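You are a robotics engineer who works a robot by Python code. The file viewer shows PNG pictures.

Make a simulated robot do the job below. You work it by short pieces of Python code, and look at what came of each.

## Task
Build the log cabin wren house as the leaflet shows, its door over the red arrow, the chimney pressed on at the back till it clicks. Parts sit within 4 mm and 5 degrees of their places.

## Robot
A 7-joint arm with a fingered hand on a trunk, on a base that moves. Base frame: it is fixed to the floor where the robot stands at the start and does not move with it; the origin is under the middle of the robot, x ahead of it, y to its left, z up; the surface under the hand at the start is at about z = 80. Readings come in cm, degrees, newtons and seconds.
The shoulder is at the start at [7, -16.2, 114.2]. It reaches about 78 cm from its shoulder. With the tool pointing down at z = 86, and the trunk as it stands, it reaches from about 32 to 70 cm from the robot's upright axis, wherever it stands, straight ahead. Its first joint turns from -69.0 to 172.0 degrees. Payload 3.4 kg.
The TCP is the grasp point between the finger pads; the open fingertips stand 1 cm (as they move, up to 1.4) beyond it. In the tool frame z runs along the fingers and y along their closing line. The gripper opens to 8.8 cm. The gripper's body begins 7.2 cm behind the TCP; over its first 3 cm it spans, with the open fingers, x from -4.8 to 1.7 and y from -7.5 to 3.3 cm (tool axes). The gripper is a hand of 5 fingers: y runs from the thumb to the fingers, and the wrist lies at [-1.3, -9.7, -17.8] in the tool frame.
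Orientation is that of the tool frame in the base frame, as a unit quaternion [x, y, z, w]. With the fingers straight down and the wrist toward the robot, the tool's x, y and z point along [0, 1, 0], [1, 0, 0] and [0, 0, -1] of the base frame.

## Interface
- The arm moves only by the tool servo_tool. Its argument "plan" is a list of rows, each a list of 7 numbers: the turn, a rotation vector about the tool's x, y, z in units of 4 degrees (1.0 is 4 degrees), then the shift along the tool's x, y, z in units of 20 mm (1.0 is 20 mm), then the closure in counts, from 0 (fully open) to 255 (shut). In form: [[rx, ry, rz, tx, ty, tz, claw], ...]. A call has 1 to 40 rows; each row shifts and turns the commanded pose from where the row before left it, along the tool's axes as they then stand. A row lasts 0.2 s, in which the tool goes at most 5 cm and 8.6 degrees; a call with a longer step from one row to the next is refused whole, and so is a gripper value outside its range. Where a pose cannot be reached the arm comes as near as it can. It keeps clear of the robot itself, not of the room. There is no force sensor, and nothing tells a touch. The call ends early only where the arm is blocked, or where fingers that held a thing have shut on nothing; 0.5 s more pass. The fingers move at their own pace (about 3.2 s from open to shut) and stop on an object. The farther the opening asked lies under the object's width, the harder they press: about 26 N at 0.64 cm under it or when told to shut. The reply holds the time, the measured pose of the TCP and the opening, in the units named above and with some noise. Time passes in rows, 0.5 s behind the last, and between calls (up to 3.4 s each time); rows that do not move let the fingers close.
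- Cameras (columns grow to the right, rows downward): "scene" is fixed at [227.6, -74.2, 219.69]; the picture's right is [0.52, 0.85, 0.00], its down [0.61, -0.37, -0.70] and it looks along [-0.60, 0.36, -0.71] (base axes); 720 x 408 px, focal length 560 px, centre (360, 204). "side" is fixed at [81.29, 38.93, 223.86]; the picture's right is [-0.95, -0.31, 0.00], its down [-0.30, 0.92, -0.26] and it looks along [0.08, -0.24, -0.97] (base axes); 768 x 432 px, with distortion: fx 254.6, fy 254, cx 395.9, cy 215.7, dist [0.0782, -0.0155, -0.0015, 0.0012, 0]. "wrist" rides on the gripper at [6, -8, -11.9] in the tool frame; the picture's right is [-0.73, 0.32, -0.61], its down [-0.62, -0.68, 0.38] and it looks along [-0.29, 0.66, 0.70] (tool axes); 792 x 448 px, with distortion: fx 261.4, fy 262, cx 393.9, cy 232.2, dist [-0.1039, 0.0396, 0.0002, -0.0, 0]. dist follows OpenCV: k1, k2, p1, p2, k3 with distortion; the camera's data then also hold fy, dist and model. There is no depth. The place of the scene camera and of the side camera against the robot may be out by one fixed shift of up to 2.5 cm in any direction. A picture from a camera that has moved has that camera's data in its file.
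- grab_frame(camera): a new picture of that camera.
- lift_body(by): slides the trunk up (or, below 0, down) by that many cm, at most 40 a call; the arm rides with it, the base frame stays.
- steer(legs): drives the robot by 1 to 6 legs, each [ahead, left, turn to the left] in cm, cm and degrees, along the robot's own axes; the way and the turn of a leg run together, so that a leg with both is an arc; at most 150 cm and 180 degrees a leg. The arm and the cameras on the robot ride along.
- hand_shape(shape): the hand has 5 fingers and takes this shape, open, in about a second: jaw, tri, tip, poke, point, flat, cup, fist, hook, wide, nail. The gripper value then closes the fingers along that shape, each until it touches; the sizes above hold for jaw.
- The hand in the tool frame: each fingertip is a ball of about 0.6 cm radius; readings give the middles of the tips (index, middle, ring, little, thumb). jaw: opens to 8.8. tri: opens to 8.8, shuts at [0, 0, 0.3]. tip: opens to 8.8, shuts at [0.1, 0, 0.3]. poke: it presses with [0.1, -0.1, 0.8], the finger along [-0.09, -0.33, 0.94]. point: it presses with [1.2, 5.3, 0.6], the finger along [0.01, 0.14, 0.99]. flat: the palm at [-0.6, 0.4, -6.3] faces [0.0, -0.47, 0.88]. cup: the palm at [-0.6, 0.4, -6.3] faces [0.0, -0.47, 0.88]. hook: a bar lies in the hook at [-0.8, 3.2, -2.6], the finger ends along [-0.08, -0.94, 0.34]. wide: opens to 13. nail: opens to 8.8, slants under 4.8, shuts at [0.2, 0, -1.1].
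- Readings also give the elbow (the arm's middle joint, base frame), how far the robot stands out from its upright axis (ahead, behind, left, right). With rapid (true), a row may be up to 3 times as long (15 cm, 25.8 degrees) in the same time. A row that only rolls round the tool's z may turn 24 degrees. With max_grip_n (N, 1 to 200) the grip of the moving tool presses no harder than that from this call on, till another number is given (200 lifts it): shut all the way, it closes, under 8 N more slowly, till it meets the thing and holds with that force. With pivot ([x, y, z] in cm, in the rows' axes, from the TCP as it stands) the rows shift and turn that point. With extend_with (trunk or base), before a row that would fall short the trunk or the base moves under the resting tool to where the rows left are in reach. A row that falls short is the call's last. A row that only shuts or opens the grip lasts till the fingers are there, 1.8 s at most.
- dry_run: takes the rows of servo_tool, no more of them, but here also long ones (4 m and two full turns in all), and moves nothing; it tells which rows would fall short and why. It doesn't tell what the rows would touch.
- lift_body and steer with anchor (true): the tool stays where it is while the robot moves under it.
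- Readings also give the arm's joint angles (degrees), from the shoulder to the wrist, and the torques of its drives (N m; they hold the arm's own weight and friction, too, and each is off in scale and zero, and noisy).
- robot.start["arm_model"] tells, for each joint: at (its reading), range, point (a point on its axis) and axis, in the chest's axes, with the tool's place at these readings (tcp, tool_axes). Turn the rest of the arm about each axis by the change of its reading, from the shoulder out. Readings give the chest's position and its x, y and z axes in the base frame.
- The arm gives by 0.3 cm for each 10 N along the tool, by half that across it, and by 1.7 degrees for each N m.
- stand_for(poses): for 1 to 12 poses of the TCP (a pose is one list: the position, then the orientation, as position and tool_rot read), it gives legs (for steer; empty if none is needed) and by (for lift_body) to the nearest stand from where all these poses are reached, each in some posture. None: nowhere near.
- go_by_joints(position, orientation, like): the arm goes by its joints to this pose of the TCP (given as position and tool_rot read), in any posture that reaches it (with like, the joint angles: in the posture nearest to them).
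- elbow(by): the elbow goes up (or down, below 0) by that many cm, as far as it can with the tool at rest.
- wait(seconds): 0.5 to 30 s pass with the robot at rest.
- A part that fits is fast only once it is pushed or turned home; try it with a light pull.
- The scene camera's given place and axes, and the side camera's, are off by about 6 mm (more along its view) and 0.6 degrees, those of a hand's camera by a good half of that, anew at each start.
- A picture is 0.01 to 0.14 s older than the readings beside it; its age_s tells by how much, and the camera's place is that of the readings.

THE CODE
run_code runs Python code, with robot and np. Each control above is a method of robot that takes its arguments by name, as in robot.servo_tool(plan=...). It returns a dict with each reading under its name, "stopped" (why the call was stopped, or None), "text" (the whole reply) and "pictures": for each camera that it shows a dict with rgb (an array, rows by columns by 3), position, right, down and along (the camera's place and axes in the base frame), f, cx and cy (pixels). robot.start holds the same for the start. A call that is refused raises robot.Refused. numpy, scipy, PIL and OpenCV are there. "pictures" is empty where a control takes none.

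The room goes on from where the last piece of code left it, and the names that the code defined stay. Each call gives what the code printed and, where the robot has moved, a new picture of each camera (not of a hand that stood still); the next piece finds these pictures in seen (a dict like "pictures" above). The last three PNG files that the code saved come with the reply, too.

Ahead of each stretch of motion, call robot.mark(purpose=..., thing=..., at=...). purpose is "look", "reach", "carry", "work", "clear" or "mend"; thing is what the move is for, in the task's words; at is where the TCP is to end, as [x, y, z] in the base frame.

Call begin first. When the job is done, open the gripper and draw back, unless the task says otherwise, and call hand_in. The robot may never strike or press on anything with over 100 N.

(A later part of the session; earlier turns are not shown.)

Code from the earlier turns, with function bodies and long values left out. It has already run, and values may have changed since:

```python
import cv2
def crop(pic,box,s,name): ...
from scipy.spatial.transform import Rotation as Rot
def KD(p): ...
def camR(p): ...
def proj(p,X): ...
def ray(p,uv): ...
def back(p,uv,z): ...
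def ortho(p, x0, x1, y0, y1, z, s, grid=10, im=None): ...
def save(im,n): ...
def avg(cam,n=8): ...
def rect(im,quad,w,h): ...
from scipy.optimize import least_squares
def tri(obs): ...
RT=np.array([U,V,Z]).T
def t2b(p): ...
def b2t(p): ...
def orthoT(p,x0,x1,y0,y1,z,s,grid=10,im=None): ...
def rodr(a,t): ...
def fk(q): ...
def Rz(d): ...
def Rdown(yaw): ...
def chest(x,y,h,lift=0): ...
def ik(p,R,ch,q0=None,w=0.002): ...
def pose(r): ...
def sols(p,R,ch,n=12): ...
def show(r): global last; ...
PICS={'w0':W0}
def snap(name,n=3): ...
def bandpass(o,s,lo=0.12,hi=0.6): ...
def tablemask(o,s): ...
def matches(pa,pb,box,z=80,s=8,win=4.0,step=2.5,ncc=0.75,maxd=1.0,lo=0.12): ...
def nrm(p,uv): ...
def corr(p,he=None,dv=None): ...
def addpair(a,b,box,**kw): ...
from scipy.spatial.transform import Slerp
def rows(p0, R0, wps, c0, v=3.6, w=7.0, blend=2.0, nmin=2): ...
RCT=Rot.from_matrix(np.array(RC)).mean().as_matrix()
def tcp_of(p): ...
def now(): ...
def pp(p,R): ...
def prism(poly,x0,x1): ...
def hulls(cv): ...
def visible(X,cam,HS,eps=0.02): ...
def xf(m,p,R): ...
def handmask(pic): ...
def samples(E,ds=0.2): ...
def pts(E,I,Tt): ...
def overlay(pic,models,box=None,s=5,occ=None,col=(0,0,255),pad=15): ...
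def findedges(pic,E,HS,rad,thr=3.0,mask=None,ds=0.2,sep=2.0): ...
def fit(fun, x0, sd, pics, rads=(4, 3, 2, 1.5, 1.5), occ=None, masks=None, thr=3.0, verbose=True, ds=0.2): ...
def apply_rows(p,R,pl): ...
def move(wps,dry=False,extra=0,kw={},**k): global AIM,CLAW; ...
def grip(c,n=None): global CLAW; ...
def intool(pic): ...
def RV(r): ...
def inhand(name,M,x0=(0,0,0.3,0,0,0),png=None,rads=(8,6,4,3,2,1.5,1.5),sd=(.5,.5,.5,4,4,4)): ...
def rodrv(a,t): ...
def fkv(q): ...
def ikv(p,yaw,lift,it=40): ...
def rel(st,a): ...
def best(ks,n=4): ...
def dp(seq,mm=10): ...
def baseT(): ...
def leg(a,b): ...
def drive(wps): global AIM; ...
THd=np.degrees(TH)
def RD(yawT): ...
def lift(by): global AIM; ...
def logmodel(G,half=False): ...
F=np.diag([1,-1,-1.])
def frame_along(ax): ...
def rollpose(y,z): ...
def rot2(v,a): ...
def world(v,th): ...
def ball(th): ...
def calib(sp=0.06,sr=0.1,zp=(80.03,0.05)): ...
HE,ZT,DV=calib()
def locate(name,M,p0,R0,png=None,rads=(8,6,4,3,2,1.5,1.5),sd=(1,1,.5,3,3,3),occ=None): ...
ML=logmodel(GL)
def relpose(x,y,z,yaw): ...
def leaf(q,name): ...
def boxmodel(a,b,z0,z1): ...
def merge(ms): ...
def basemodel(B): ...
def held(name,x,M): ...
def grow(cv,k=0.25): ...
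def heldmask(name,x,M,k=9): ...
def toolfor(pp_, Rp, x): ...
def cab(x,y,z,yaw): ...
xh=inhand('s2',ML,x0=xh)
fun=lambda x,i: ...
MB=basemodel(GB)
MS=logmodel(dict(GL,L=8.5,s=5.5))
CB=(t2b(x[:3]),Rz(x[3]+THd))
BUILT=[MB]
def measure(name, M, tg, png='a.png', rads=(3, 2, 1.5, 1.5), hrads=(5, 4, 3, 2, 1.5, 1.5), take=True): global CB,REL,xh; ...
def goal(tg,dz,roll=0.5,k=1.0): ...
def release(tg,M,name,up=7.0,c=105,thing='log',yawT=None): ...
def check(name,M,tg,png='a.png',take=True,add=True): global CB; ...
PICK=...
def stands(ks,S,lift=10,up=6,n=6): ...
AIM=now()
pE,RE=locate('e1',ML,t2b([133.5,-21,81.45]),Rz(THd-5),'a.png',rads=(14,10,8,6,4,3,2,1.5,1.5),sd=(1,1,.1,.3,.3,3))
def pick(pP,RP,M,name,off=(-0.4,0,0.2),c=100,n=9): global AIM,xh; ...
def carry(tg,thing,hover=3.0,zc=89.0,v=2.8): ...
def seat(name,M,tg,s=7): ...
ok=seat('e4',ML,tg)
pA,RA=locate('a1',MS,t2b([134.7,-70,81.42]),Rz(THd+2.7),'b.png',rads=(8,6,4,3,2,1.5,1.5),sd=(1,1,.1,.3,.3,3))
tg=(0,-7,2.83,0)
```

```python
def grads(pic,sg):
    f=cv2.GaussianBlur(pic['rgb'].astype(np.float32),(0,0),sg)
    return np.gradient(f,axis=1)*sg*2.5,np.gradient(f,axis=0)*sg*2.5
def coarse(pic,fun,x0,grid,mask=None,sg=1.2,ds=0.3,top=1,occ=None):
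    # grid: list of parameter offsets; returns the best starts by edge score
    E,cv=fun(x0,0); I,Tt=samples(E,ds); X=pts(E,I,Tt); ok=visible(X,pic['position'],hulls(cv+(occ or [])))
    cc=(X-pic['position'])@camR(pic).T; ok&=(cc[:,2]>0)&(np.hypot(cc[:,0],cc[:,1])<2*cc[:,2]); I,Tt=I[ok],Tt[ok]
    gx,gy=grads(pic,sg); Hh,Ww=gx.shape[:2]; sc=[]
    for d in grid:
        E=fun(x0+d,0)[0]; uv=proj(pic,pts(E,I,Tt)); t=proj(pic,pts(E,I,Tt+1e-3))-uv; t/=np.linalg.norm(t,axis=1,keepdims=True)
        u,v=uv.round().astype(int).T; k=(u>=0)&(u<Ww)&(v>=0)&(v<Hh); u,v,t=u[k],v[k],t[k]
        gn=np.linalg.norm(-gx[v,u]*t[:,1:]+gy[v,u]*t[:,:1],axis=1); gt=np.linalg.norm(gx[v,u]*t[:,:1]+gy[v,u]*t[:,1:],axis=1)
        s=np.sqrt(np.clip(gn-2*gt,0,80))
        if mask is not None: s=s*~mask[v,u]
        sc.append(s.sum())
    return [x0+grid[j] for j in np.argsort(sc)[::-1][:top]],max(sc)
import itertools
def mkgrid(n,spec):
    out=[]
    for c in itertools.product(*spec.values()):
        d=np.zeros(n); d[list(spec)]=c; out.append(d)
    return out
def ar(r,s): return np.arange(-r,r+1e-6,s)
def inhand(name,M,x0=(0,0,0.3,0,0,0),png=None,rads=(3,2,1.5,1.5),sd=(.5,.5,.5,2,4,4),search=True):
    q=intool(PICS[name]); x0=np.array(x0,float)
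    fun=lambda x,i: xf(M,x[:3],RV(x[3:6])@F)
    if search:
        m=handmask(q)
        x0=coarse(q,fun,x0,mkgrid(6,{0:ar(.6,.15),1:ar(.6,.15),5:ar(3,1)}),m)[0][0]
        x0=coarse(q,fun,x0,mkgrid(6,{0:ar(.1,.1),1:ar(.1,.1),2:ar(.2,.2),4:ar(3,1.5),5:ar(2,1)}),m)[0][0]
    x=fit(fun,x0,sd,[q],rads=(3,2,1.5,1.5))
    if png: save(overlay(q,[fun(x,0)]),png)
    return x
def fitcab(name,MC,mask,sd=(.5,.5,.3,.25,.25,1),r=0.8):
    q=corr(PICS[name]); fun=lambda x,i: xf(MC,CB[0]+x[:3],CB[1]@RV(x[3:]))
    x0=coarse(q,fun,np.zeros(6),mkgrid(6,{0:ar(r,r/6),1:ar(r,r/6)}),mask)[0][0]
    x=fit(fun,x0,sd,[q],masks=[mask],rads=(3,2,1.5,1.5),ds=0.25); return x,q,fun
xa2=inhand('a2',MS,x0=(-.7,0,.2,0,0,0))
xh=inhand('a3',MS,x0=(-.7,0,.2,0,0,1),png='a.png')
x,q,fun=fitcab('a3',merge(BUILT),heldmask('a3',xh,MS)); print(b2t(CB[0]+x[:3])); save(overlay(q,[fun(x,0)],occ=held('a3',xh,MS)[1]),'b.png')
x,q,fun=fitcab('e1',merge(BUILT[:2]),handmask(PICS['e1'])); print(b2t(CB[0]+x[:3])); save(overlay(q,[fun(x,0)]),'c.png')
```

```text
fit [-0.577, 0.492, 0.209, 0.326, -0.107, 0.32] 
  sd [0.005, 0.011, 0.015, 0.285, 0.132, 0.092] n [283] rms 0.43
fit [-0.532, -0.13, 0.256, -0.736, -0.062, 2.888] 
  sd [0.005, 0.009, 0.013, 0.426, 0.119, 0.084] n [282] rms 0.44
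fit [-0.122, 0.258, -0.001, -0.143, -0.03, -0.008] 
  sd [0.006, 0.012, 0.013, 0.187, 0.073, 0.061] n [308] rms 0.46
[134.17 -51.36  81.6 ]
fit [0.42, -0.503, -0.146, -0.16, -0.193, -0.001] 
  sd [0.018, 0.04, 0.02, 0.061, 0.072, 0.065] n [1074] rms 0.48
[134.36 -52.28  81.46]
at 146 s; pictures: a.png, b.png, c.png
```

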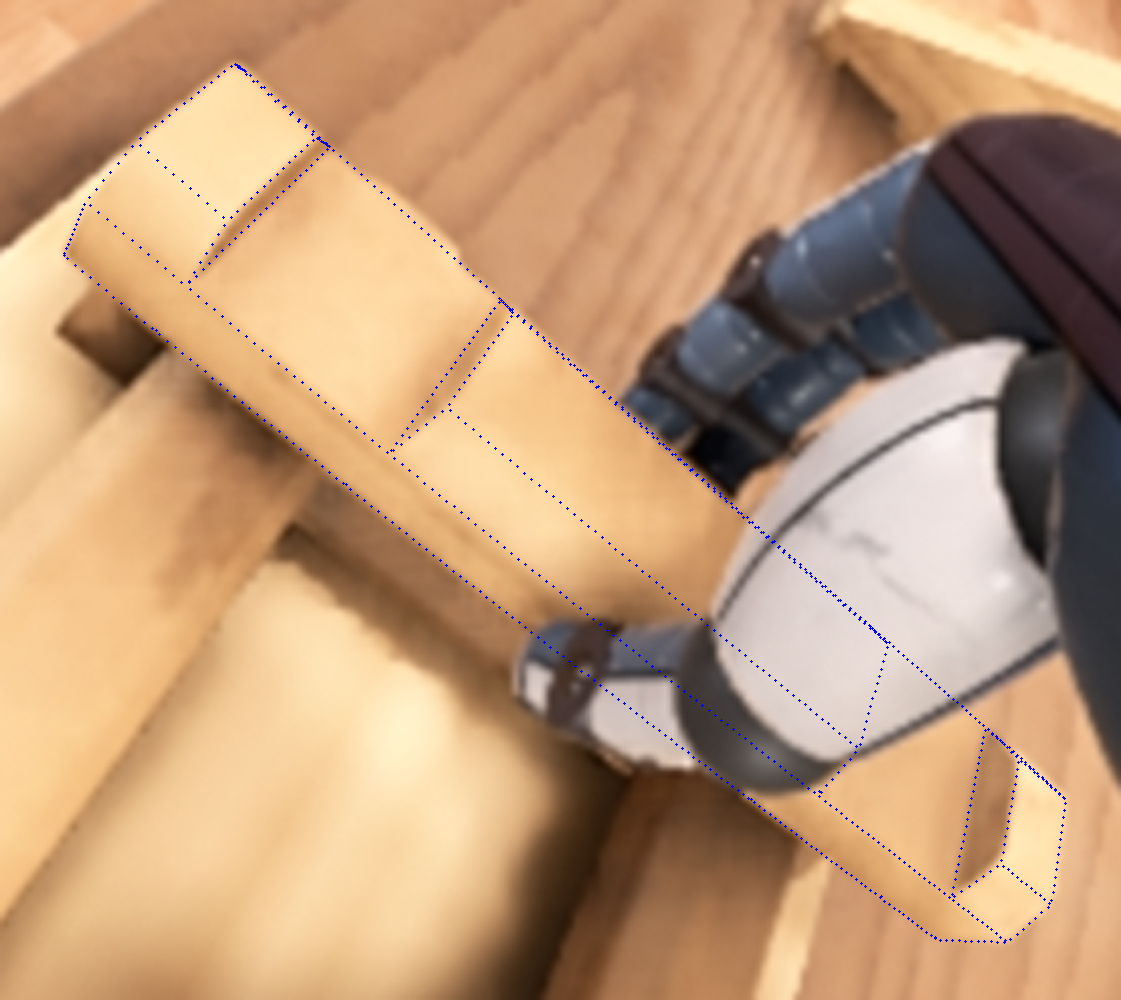

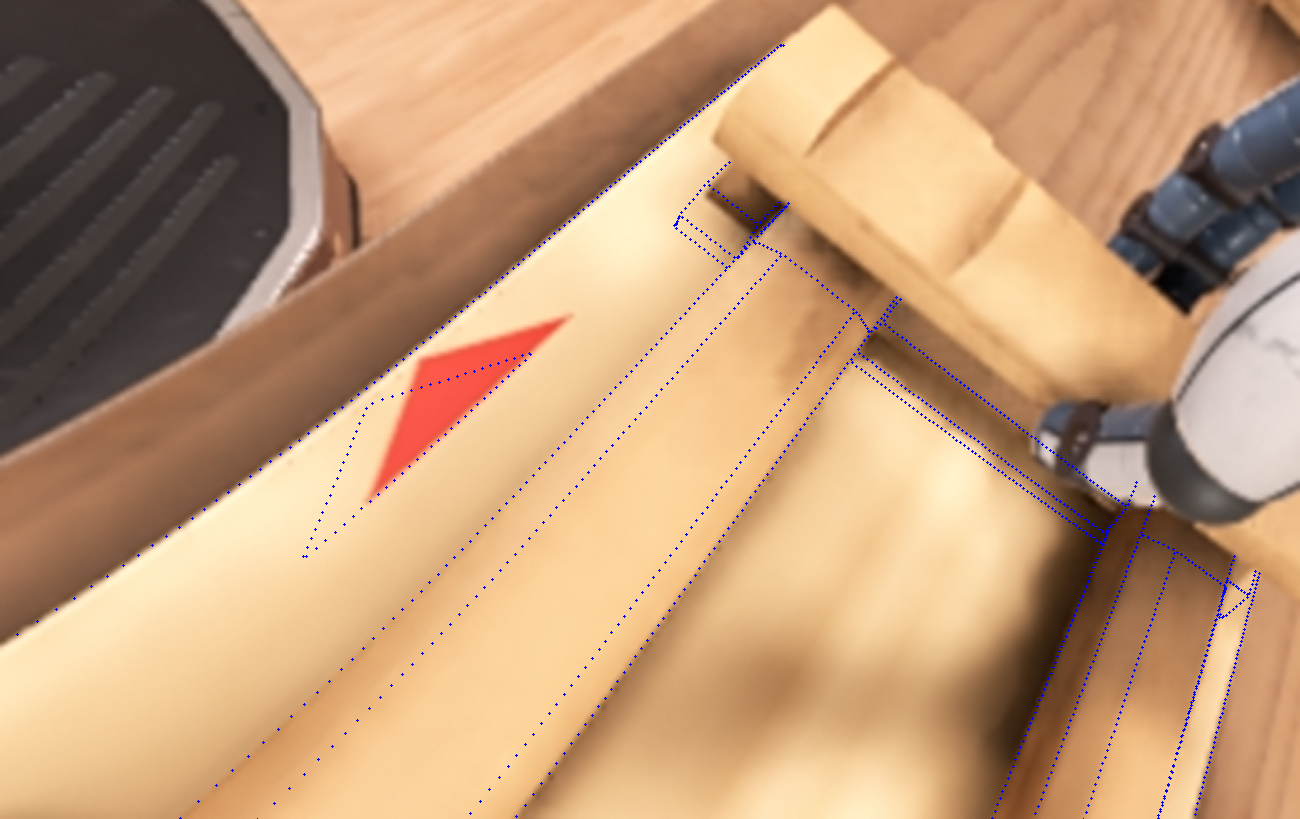

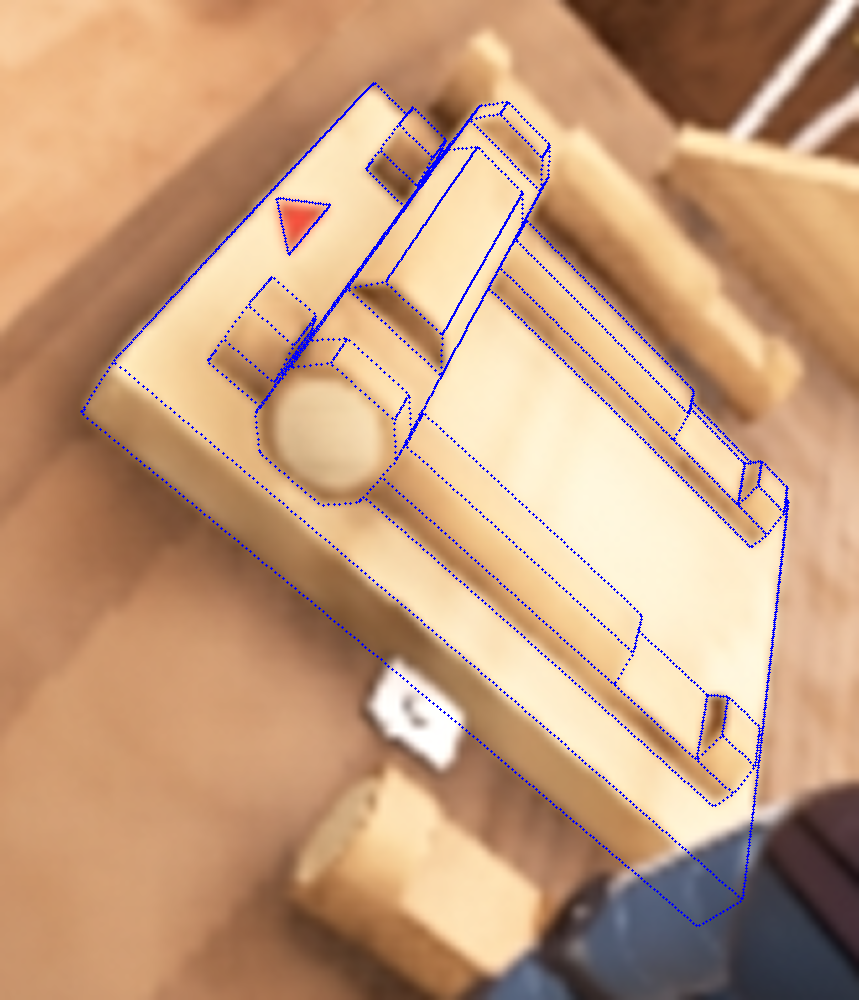

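```python
def fitcab(name,MC,mask,sd=(.5,.5,.3,.25,.25,1),r=0.4,x0=np.zeros(6)):
    q=corr(PICS[name]); fun=lambda x,i: xf(MC,CB[0]+CB[1]@x[:3],CB[1]@RV(x[3:]))
    x0=coarse(q,fun,np.array(x0,float),mkgrid(6,{0:ar(r,.1),1:ar(r,.1)}),mask)[0][0]
    x=fit(fun,x0,sd,[q],masks=[mask],rads=(3,2,1.5,1.5),ds=0.25); return x,q,fun
VIEWS={}
for n,nb,M,x0 in (('s1',1,ML,(0,-.3)),('s2',1,ML,(0,0)),('s3',1,ML,(0,0)),('s5',2,None,(0,0)),('s6',2,None,(0,0)),('e1',2,None,(.1,-.6)),('e5',3,None,(0,0)),('a3',3,MS,(0,-.7))):
    m=handmask(PICS[n]) if M is None else heldmask(n,inhand(n,M,x0=(-.45,0,.2,0,2*(M is ML),2)),M)
    x,q,fun=fitcab(n,merge(BUILT[:nb]),m,r=0.3,x0=(*x0,0,0,0,0)); E,cv=fun(x,0)
    I,Tt,Fd,nn,wt=findedges(q,E,hulls(cv),1.5,3.0,m,0.25); VIEWS[n]=(pts(merge(BUILT[:nb])[0],I,Tt),Fd,nn,wt); print(n,b2t(CB[0]+CB[1]@x[:3]))
    if n in('a3','s6'): save(overlay(q,[fun(x,0)],occ=held('a3',xh,MS)[1] if n=='a3' else None),n+'.png')
def calib2():
    names=list(VIEWS)
    def f(x):
        out=[x[:3]/0.4,x[3:6]/0.35,[((RCT@x[3:6])[2]+0.24)/0.05],x[9:11]/0.05,(x[12:].reshape(-1,6)/np.r_[[.1]*3,[.06]*3]).ravel()]
        for i,n in enumerate(names):
            X,Fd,nn,wt=VIEWS[n]; q=corr(PICS[n],x[:6],x[12+6*i:18+6*i])
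            e=((proj(q,X@(CB[1]@RV(x[9:12])).T+CB[0]+x[6:9])-Fd)*nn).sum(1)
            out.append(wt*np.sign(e)*.5*np.sqrt(np.log1p((e/.5)**2))/1.0)
        return np.concatenate(out)
    s=least_squares(f,np.r_[HE,np.zeros(6+6*len(names))]); C=np.sqrt(np.diag(np.linalg.inv(s.jac.T@s.jac)))
    print('he',s.x[:6],'tool',RCT@s.x[3:6],'sd',C[:6],'cab',b2t(CB[0]+s.x[6:9]),s.x[9:12]); print(s.x[12:].reshape(-1,6))
    return s.x
xc=calib2()
```

```text
fit [-0.475, -0.051, 0.156, -1.622, 3.637, 1.813] 
  sd [0.004, 0.008, 0.011, 0.278, 0.081, 0.062] n [345] rms 0.39
fit [0.058, -0.29, 0.196, -0.335, 0.321, -0.087] 
  sd [0.01, 0.01, 0.023, 0.114, 0.143, 0.05] n [473] rms 0.40
s1 [134.25 -51.94  81.8 ]
fit [-0.258, -0.047, 0.119, -1.129, 3.418, 2.042] 
  sd [0.009, 0.011, 0.017, 0.293, 0.113, 0.076] n [273] rms 0.48
fit [0.128, -0.003, 0.003, -0.205, -0.11, -0.177] 
  sd [0.004, 0.006, 0.009, 0.084, 0.057, 0.031] n [537] rms 0.42
s2 [134.31 -51.65  81.61]
fit [-0.443, -0.011, 0.187, -0.196, 2.281, 2.564] 
  sd [0.005, 0.007, 0.011, 0.28, 0.086, 0.059] n [358] rms 0.42
fit [0.134, -0.156, 0.009, -0.184, -0.075, -0.192] 
  sd [0.004, 0.005, 0.008, 0.071, 0.048, 0.027] n [503] rms 0.40
s3 [134.32 -51.8   81.61]
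fit [0.185, -0.112, 0.085, -0.114, -0.398, -0.235] 
  sd [0.004, 0.004, 0.009, 0.074, 0.055, 0.028] n [909] rms 0.45
s5 [134.37 -51.76  81.69]
fit [0.061, -0.105, -0.019, 0.17, -0.195, -0.245] 
  sd [0.002, 0.004, 0.006, 0.048, 0.042, 0.021] n [847] rms 0.41
s6 [134.24 -51.75  81.59]
fit [0.164, -0.635, -0.146, -0.16, -0.193, -0.001] 
  sd [0.008, 0.043, 0.02, 0.061, 0.072, 0.065] n [1074] rms 0.48
e1 [134.36 -52.28  81.46]
fit [0.0, 0.0, 0.0, 0.0, 0.0, 0.0] 
  sd [0.005, 0.003, 0.01, 0.06, 0.118, 0.034] n [711] rms 0.62
e5 [134.18 -51.65  81.6 ]
fit [-0.532, -0.13, 0.256, -0.736, -0.062, 2.888] 
  sd [0.005, 0.009, 0.013, 0.426, 0.119, 0.084] n [282] rms 0.44
fit [0.004, -0.613, 0.006, -0.194, -0.135, -0.094] 
  sd [0.003, 0.011, 0.011, 0.182, 0.07, 0.053] n [317] rms 0.42
a3 [134.2  -52.26  81.61]
he [-0.12  0.11  0.15  0.14 -0.07 -0.18] tool [-0.01 -0.02 -0.24] sd [0.09 0.08 0.1  0.05 0.05 0.05] cab [134.53 -52.01  81.63] [-0.03 -0.03 -0.27]
[[ 0.04 -0.03  0.   -0.06 -0.01 -0.08]
 [ 0.02 -0.02  0.02  0.02 -0.08  0.02]
 [ 0.1   0.    0.   -0.05  0.03  0.01]
 [-0.02  0.09  0.06 -0.03  0.02 -0.09]
 [-0.1  -0.02  0.06  0.02  0.04  0.03]
 [-0.02  0.05 -0.09 -0.01 -0.01  0.06]
 [-0.07 -0.03 -0.02  0.09 -0.02  0.04]
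 [ 0.01  0.01 -0.05  0.03  0.02  0.01]]
at 146 s; pictures: s6.png, a3.png
```

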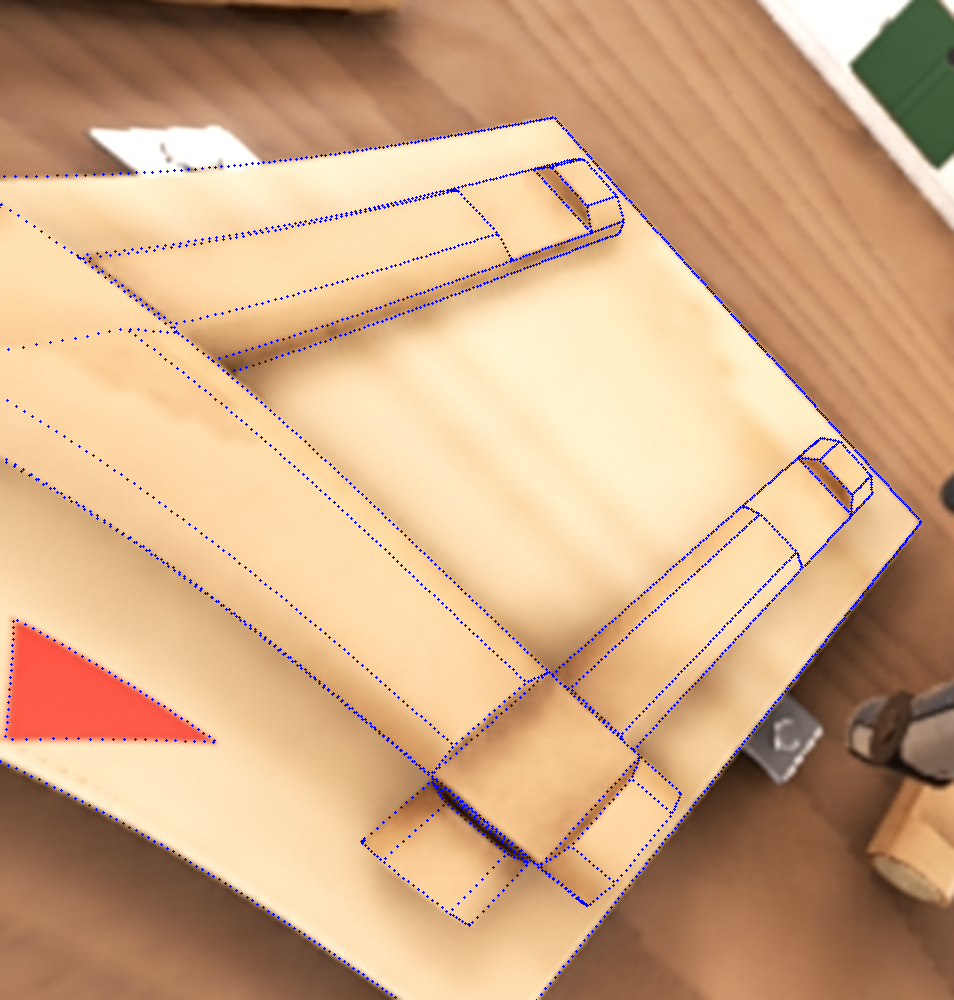

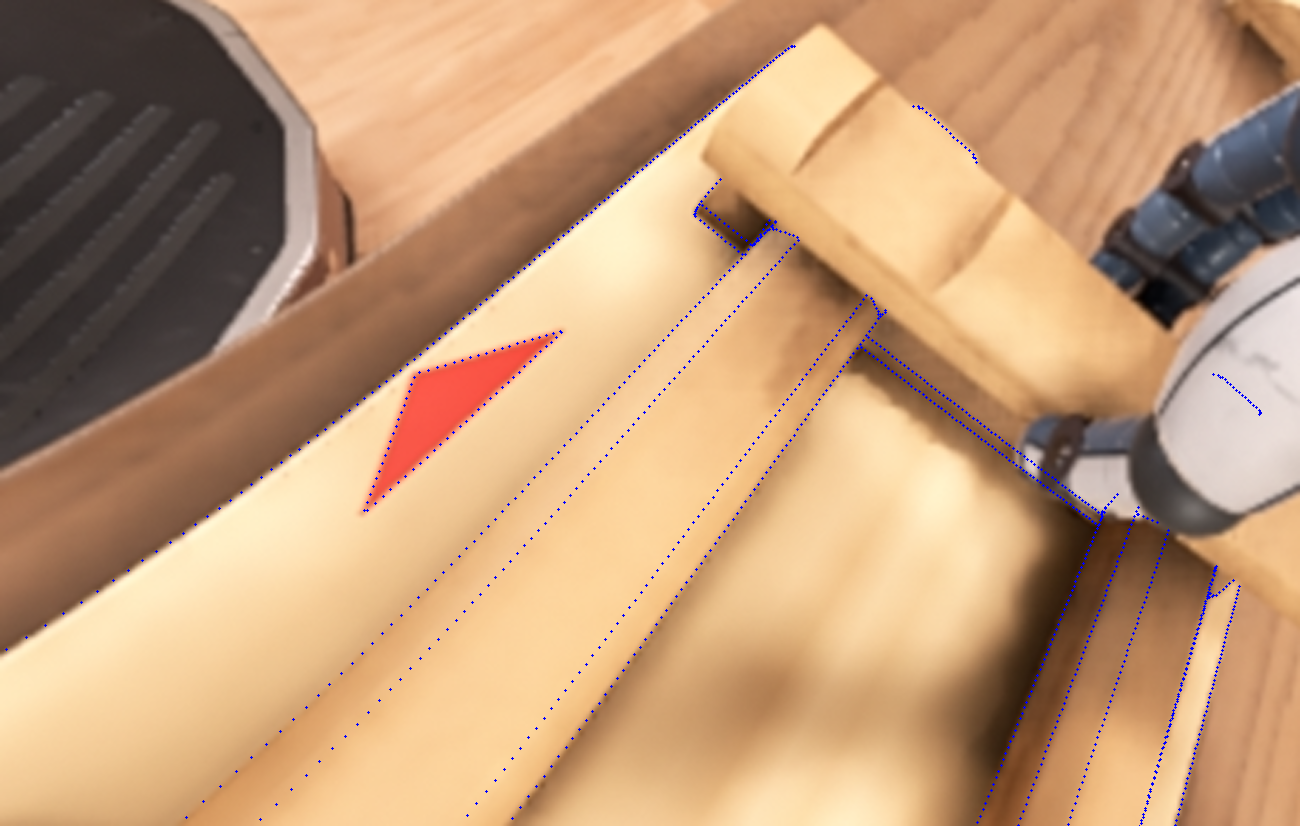

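```python
HE=xc[:6]; CB0=(CB[0]+xc[6:9],CB[1]@Rz(xc[11])); CB=CB0
def fit(fun,x0,sd,pics,rads=(4,3,2,1.5,1.5),occ=None,masks=None,thr=3.0,verbose=True,ds=0.2,xs=None):
    global SCORE,INFO
    x0=np.array(x0,float); x=x0.copy() if xs is None else np.array(xs,float); sd=np.array(sd,float)
    if masks is None: masks=[handmask(p) if p['rgb'].shape[1]==792 else None for p in pics]
    for rad in rads:
        obs=[]
        for i,p in enumerate(pics):
            E,cv=fun(x,i); obs.append(findedges(p,E,hulls(cv+(occ[i] if occ else [])),rad,thr,masks[i],ds))
        def res(x): return [((proj(p,pts(fun(x,i)[0],o[0],o[1]))-o[2])*o[3]).sum(1) if len(o[0]) else np.zeros(0) for i,(p,o) in enumerate(zip(pics,obs))]
        k=rad/3
        def f(d): return np.concatenate([(x+d*sd-x0)/sd]+[o[4]*np.sign(e)*k*np.sqrt(np.log1p((e/k)**2))/0.6 for o,e in zip(obs,res(x+d*sd))])
        s=least_squares(f,np.zeros(len(x))); x=x+s.x*sd
    C=np.sqrt(np.diag(np.linalg.inv(s.jac.T@s.jac)))*sd
    SCORE=sum((o[4]**2*np.exp(-0.5*(e/0.5)**2)).sum() for o,e in zip(obs,res(x)))
    INFO='fit %s sd %s n %s rms %.2f score %.0f'%(x.round(2).tolist(),C.round(2).tolist(),[len(o[0]) for o in obs],np.sqrt(np.mean(s.fun[len(x):]**2)),SCORE)
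    if verbose: print(INFO)
    return x
def mfit(fun,x0,sd,q,starts,mask,**k):
    out=[]
    for s in starts:
        x=fit(fun,x0,sd,[q],masks=[mask],rads=(3,2,1.5,1.5),verbose=False,xs=s,**k); out.append((SCORE,x,INFO))
    b=max(out,key=lambda o:o[0]); print(b[2],'of',[round(o[0]) for o in out]); return b[1]
def inhand(name,M,x0=(0,0,0.3,0,0,0),png=None,rads=None,sd=(.5,.5,.5,2,4,4)):
    q=intool(PICS[name]); x0=np.array(x0,float); m=handmask(q)
    fun=lambda x,i: xf(M,x[:3],RV(x[3:6])@F)
    st=coarse(q,fun,x0,mkgrid(6,{0:ar(.45,.15),1:ar(.45,.15),4:ar(2,2),5:ar(3,1)}),m,top=4)[0]
    x=mfit(fun,x0,sd,q,[x0]+st,m)
    if png: save(overlay(q,[fun(x,0)]),png)
    return x
def fitcab(name,MC,mask,sd=(.15,.15,.1,.15,.15,.2),r=0.3):
    q=corr(PICS[name]); fun=lambda x,i: xf(MC,CB0[0]+CB0[1]@x[:3],CB0[1]@RV(x[3:]))
    st=coarse(q,fun,np.zeros(6),mkgrid(6,{0:ar(r,.1),1:ar(r,.1)}),mask,top=2)[0]
    return mfit(fun,np.zeros(6),sd,q,[np.zeros(6)]+st,mask,ds=0.25),q,fun
def locate(name,M,p0,R0,png=None,r=1.5,ra=4,sd=(1,1,.1,.3,.3,3),occ=None,mask=None):
    q=corr(PICS[name]); m=handmask(q) if mask is None else mask; fun=lambda x,i: xf(M,p0+R0@x[:3],R0@RV(x[3:]))
    st=coarse(q,fun,np.zeros(6),mkgrid(6,{0:ar(r,r/6),1:ar(r,r/6),5:ar(ra,ra/2)}),m,sg=1.8,top=5)[0]
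    x=mfit(fun,np.zeros(6),sd,q,st,m)
    p,R=p0+R0@x[:3],R0@RV(x[3:]); print('   at T',b2t(p),'ypr',Rot.from_matrix(RT.T@R).as_euler('ZYX',degrees=True))
    if png: save(overlay(q,[xf(M,p,R)],occ=occ),png)
    return p,R
def measure(name,M,tg,png='a.png',take=True,**k):
    global xh,REL
    if take: snap(name,5)
    xh=inhand(name,M,x0=xh); MC=merge(BUILT)
    x,q,fun=fitcab(name,MC,heldmask(name,xh,M)); C=(CB0[0]+CB0[1]@x[:3],CB0[1]@RV(x[3:]))
    p,R=tcp_of(PICS[name]); ph,Rh=p+R@xh[:3],R@RV(xh[3:6])@F
    off=C[1].T@(ph-C[0])-tg[:3]; ang=np.degrees(Rot.from_matrix(C[1].T@Rh@Rz(tg[3]).T).as_rotvec())
    print('PART off',off,'ang',ang,'| by readings',CB0[1].T@(ph-CB0[0])-tg[:3])
    if png: save(overlay(q,[xf(MC,*C),xf(M,ph,Rh)]),png)
    REL=(C,ph,Rh,p,R)
    return off,ang
def check(name,M,tg,png='a.png',take=True,add=True):
    if take: snap(name,5)
    q=corr(PICS[name]); MC=merge(BUILT)
    def fun(x,i): return xf(merge([MC,xf(M,np.array(tg[:3])+x[6:9],RV(x[9:12])@Rz(tg[3]))]),CB0[0]+CB0[1]@x[:3],CB0[1]@RV(x[3:6]))
    x=fit(fun,np.zeros(12),[.15,.15,.1,.15,.15,.2]+[.3,.3,.3,2,2,2],[q],rads=(4,3,2,1.5,1.5),ds=0.25)
    if png: save(overlay(q,[fun(x,0)]),png)
    print('SEAT off',x[6:9],'ang',x[9:12])
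    if add: BUILT.append(xf(M,np.array(tg[:3],float),Rz(tg[3])))
    return x[6:]
xh=xh+[.3,-.24,0,0,0,0]
measure('a3',MS,tg,take=False)
```

```text
fit [-0.23, -0.35, 0.24, -0.96, -0.09, 3.0] sd [0.0, 0.01, 0.01, 0.43, 0.12, 0.08] n [279] rms 0.44 score 143 of [143, 143, 143, 143, 142]
fit [-0.03, -0.02, -0.02, -0.1, -0.08, 0.09] sd [0.0, 0.01, 0.01, 0.13, 0.06, 0.05] n [316] rms 0.43 score 167 of [167, 167, 167]
PART off [0.08 1.05 2.3 ] ang [-0.75  1.18 -0.75] | by readings [0.05 1.03 2.29]
at 146 s; pictures: a.png
```

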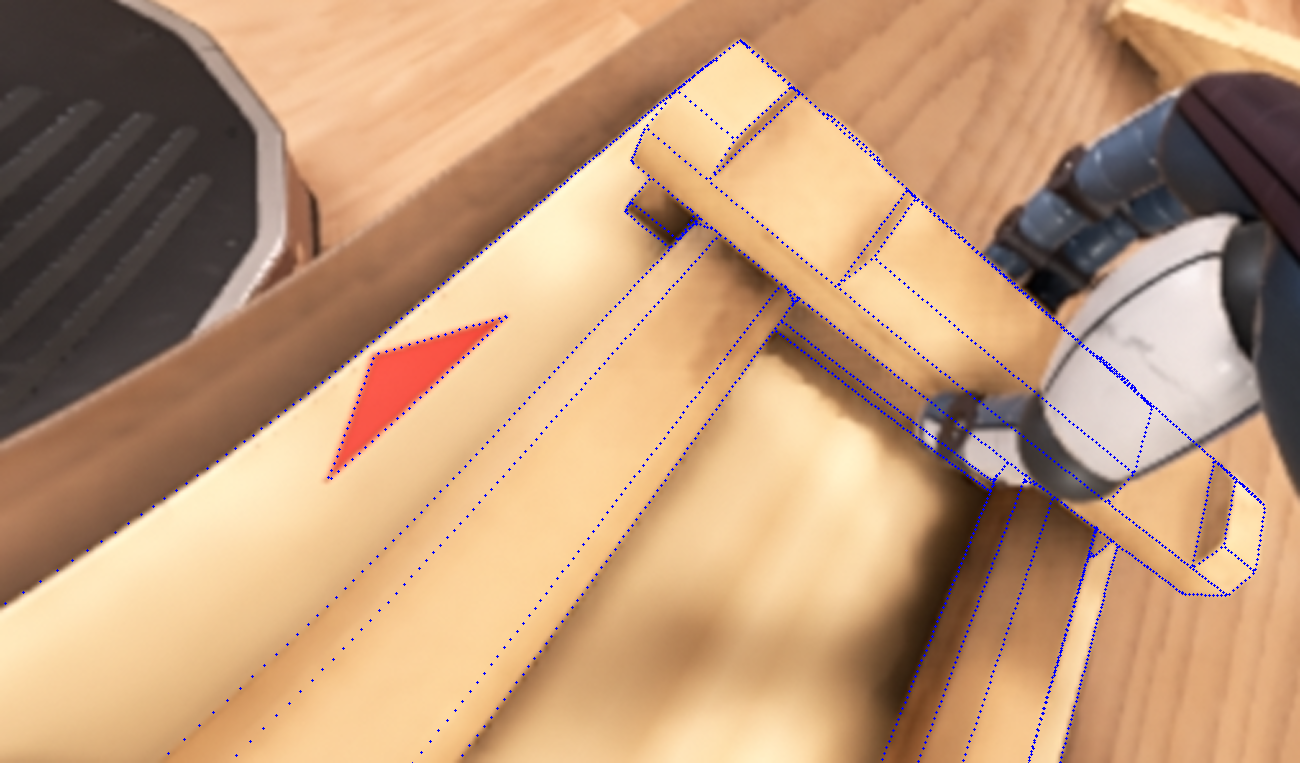

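```python
ok=seat('a4',MS,tg,s=5.5)
if ok: release(tg,MS,'a5',thing='short log',up=5.5)
```

```text
t 147.8 stop None | p [147.69  -1.    85.04] T [135.15 -59.57  85.04] yaw -62.35 zax [-0.01, 0.006, -1.0] w 2.21
   q [57.9, 38.2, -77.8, 74.1, 92.7, -45.6, -43.5] base [190.55, 33.78, -129.1] chest [190.34, 33.77, 123.92]
   err T [ 0.08  0.11 -0.03] [ 0.25  0.21 -0.13] 4 rows
fit [-0.25, -0.36, 0.24, -0.53, -0.14, 2.91] sd [0.0, 0.01, 0.01, 0.32, 0.12, 0.08] n [276] rms 0.50 score 146 of [146, 146, 146, 122, 146]
fit [-0.02, 0.07, -0.06, 0.01, 0.05, 0.07] sd [0.0, 0.01, 0.01, 0.13, 0.06, 0.05] n [279] rms 0.51 score 145 of [145, 145, 145]
PART off [ 0.09 -0.09  0.47] ang [-0.02  0.34 -0.23] | by readings [ 0.08 -0.02  0.41]
worst 0.11
t 148.9 stop None | p [147.56  -0.9   84.66] T [135.07 -59.43  84.66] yaw -62.12 zax [-0.006, 0.009, -1.0] w 2.13
   q [57.5, 37.7, -77.4, 72.7, 93.6, -46.0, -45.1] base [190.56, 33.78, -129.1] chest [190.43, 33.76, 123.93]
   err T [ 0.   -0.02  0.19] [ 0.24  0.15 -0.08] 3 rows
fit [-0.26, -0.37, 0.23, -0.8, -0.33, 3.09] sd [0.0, 0.01, 0.01, 0.31, 0.11, 0.08] n [280] rms 0.50 score 151 of [151, 151, 151, 151, 151]
fit [-0.11, -0.01, -0.02, -0.02, 0.0, 0.03] sd [0.0, 0.01, 0.01, 0.13, 0.06, 0.05] n [298] rms 0.53 score 144 of [144, 144, 144]
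PART off [-0.   -0.04  0.2 ] ang [-0.27  0.32 -0.19] | by readings [-0.1  -0.05  0.18]
t 150.0 stop None | p [147.63  -0.91  84.57] T [135.13 -59.47  84.57] yaw -61.98 zax [-0.002, 0.01, -1.0] w 5.32
   q [57.4, 37.7, -77.4, 72.7, 93.6, -46.0, -45.2] base [190.55, 33.78, -129.1] chest [190.29, 33.75, 123.92]
   tips [[0.54, 3.17, 0.4], [-0.9, 3.2, 0.34]] [0.05, -3.36, 0.34]
t 151.2 stop None | p [147.6   -1.09  90.05] T [135.03 -59.62  90.05] yaw -61.98 zax [-0.002, 0.01, -1.0] w 5.54
   q [62.1, 41.1, -76.3, 80.1, 92.2, -50.7, -38.2] base [190.56, 33.78, -129.1] chest [190.29, 33.77, 123.92]
   err T [ 0.01  0.   -0.17] [ 0.49 -0.08  0.04] 4 rows
fit [0.0, 0.01, -0.03, 0.12, -0.07, 0.11, -0.0, -0.06, 0.12, -0.47, 0.8, -0.4] sd [0.0, 0.01, 0.01, 0.11, 0.07, 0.04, 0.01, 0.02, 0.03, 0.44, 0.24, 0.11] n [679] rms 0.43 score 371
SEAT off [-0.   -0.06  0.12] ang [-0.47  0.8  -0.4 ]
at 151 s; pictures: scene, wrist, side, a.png
```

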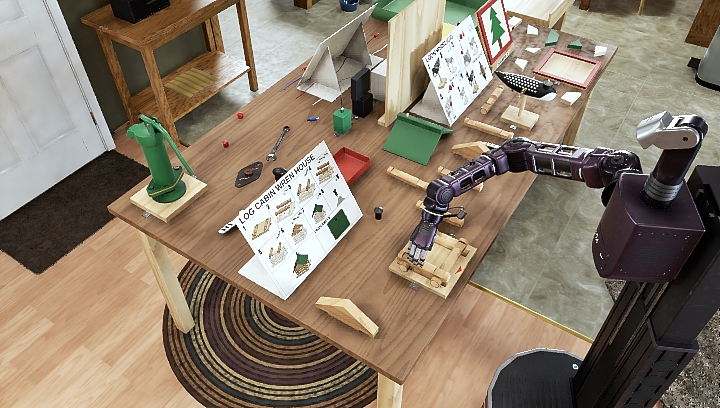

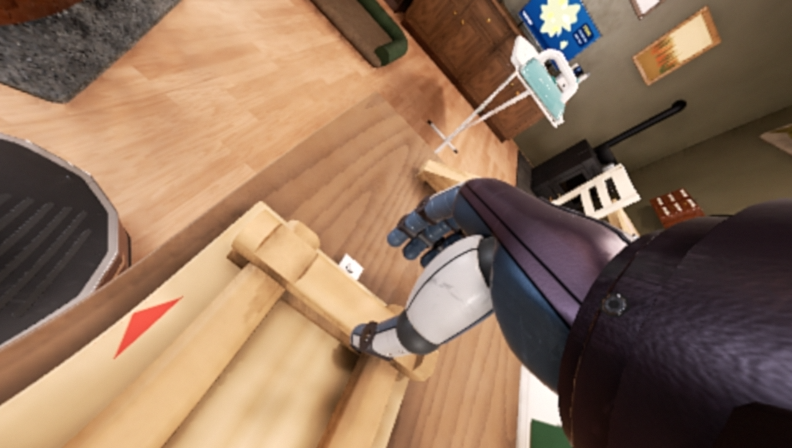

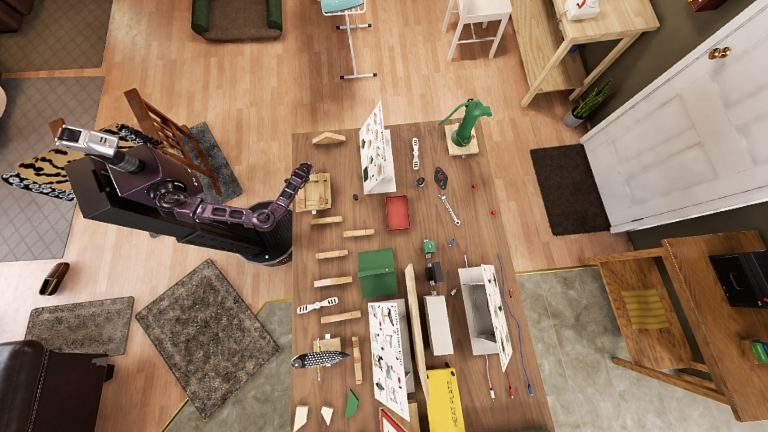

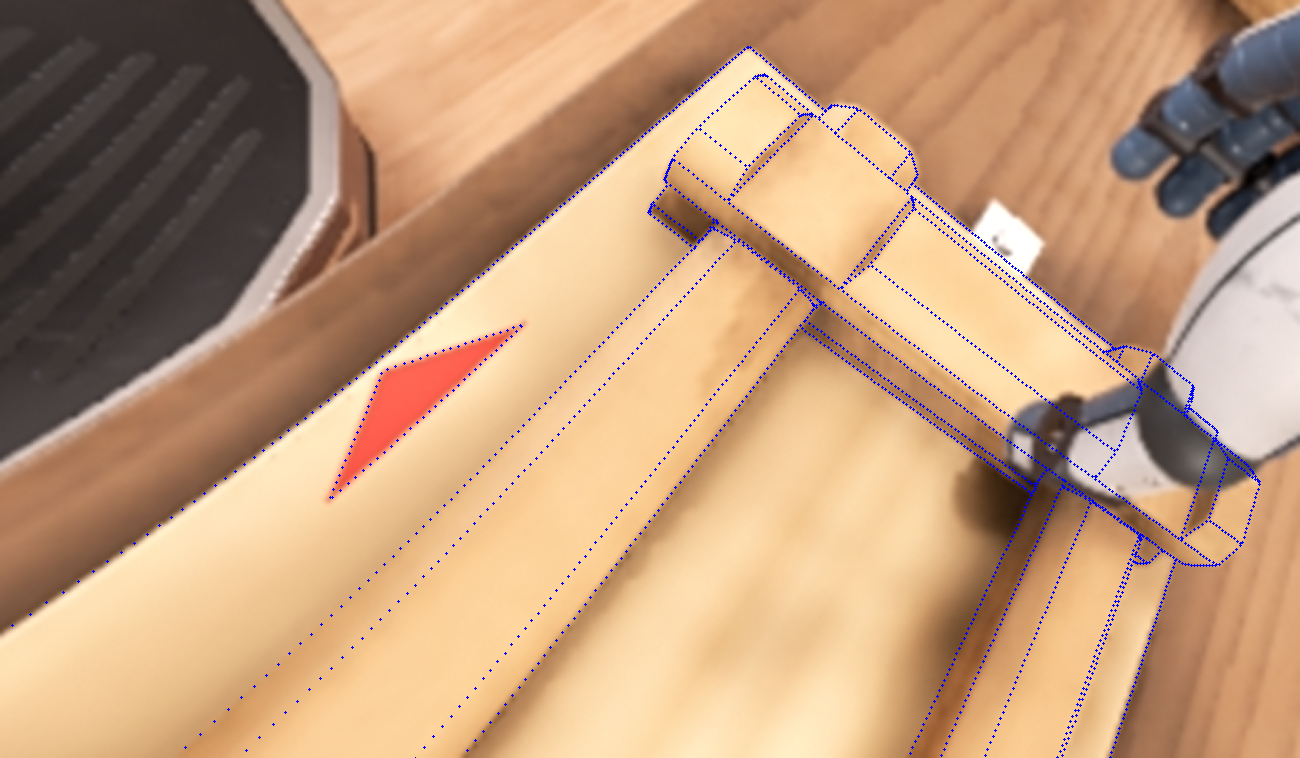

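```python
robot.mark(purpose='reach',thing='second short log',at=t2b(PICK['B'][:3]).tolist())
move([(t2b([128,-36,89]),RD(271.5),95),(t2b([127.2,-33.8,86.5]),RD(271.5),95)],v=3.0)
snap('b1',5)
pB,RB=locate('b1',MS,t2b([126.5,-33.5,81.45]),Rz(THd+1),'b.png')
def survey(name,parts,png='a.png',mask=None):
    q=corr(PICS[name])
    def fun(x,i): return xf(merge([MB]+[xf(M,np.array(t[:3])+x[6+6*k:9+6*k],RV(x[9+6*k:12+6*k])@Rz(t[3])) for k,(M,t) in enumerate(parts)]),CB0[0]+CB0[1]@x[:3],CB0[1]@RV(x[3:6]))
    x=fit(fun,np.zeros(6+6*len(parts)),[.15,.15,.1,.15,.15,.2]+[.15,.15,.3,1,1,1]*len(parts),[q],masks=None if mask is None else [mask],rads=(3,2,1.5,1.5),ds=0.3,verbose=False)
    print(x.reshape(-1,6)); save(overlay(q,[fun(x,0)]),png)
PARTS=[(ML,(5.5,0,1.42,-90)),(ML,(-5.5,0,1.42,-90)),(MS,(0,-7,2.83,0))]
survey('b1',PARTS)
```

```text
t 153.7 stop None | p [130.43  19.4   86.37] T [127.41 -34.    86.37] yaw -65.29 zax [0.0, -0.002, -1.0] w 5.54
   q [50.4, 59.4, -65.6, 56.1, 119.2, -62.2, -86.0] base [190.56, 33.78, -129.1] chest [190.39, 33.92, 124.08]
   err T [ 0.1  -0.05 -0.08] [-0.03  0.12 -0.08] 11 rows
fit [0.11, -0.41, 0.05, -0.14, 0.4, 1.33] sd [0.01, 0.01, 0.02, 0.22, 0.15, 0.08] n [292] rms 0.39 score 212 of [212, 212, 173, 212, 211]
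   at T [126.62 -33.91  81.5 ] ypr [ 2.33  0.4  -0.13]
[[ 0.04 -0.06 -0.05 -0.46  0.23 -0.08]
 [-0.01  0.01  0.15  0.14  0.21  0.15]
 [ 0.03  0.05  0.17  0.11 -0.23  0.19]
 [ 0.    0.02  0.19 -0.78 -0.07  0.07]]
at 154 s; pictures: scene, wrist, side, b.png, a.png
```

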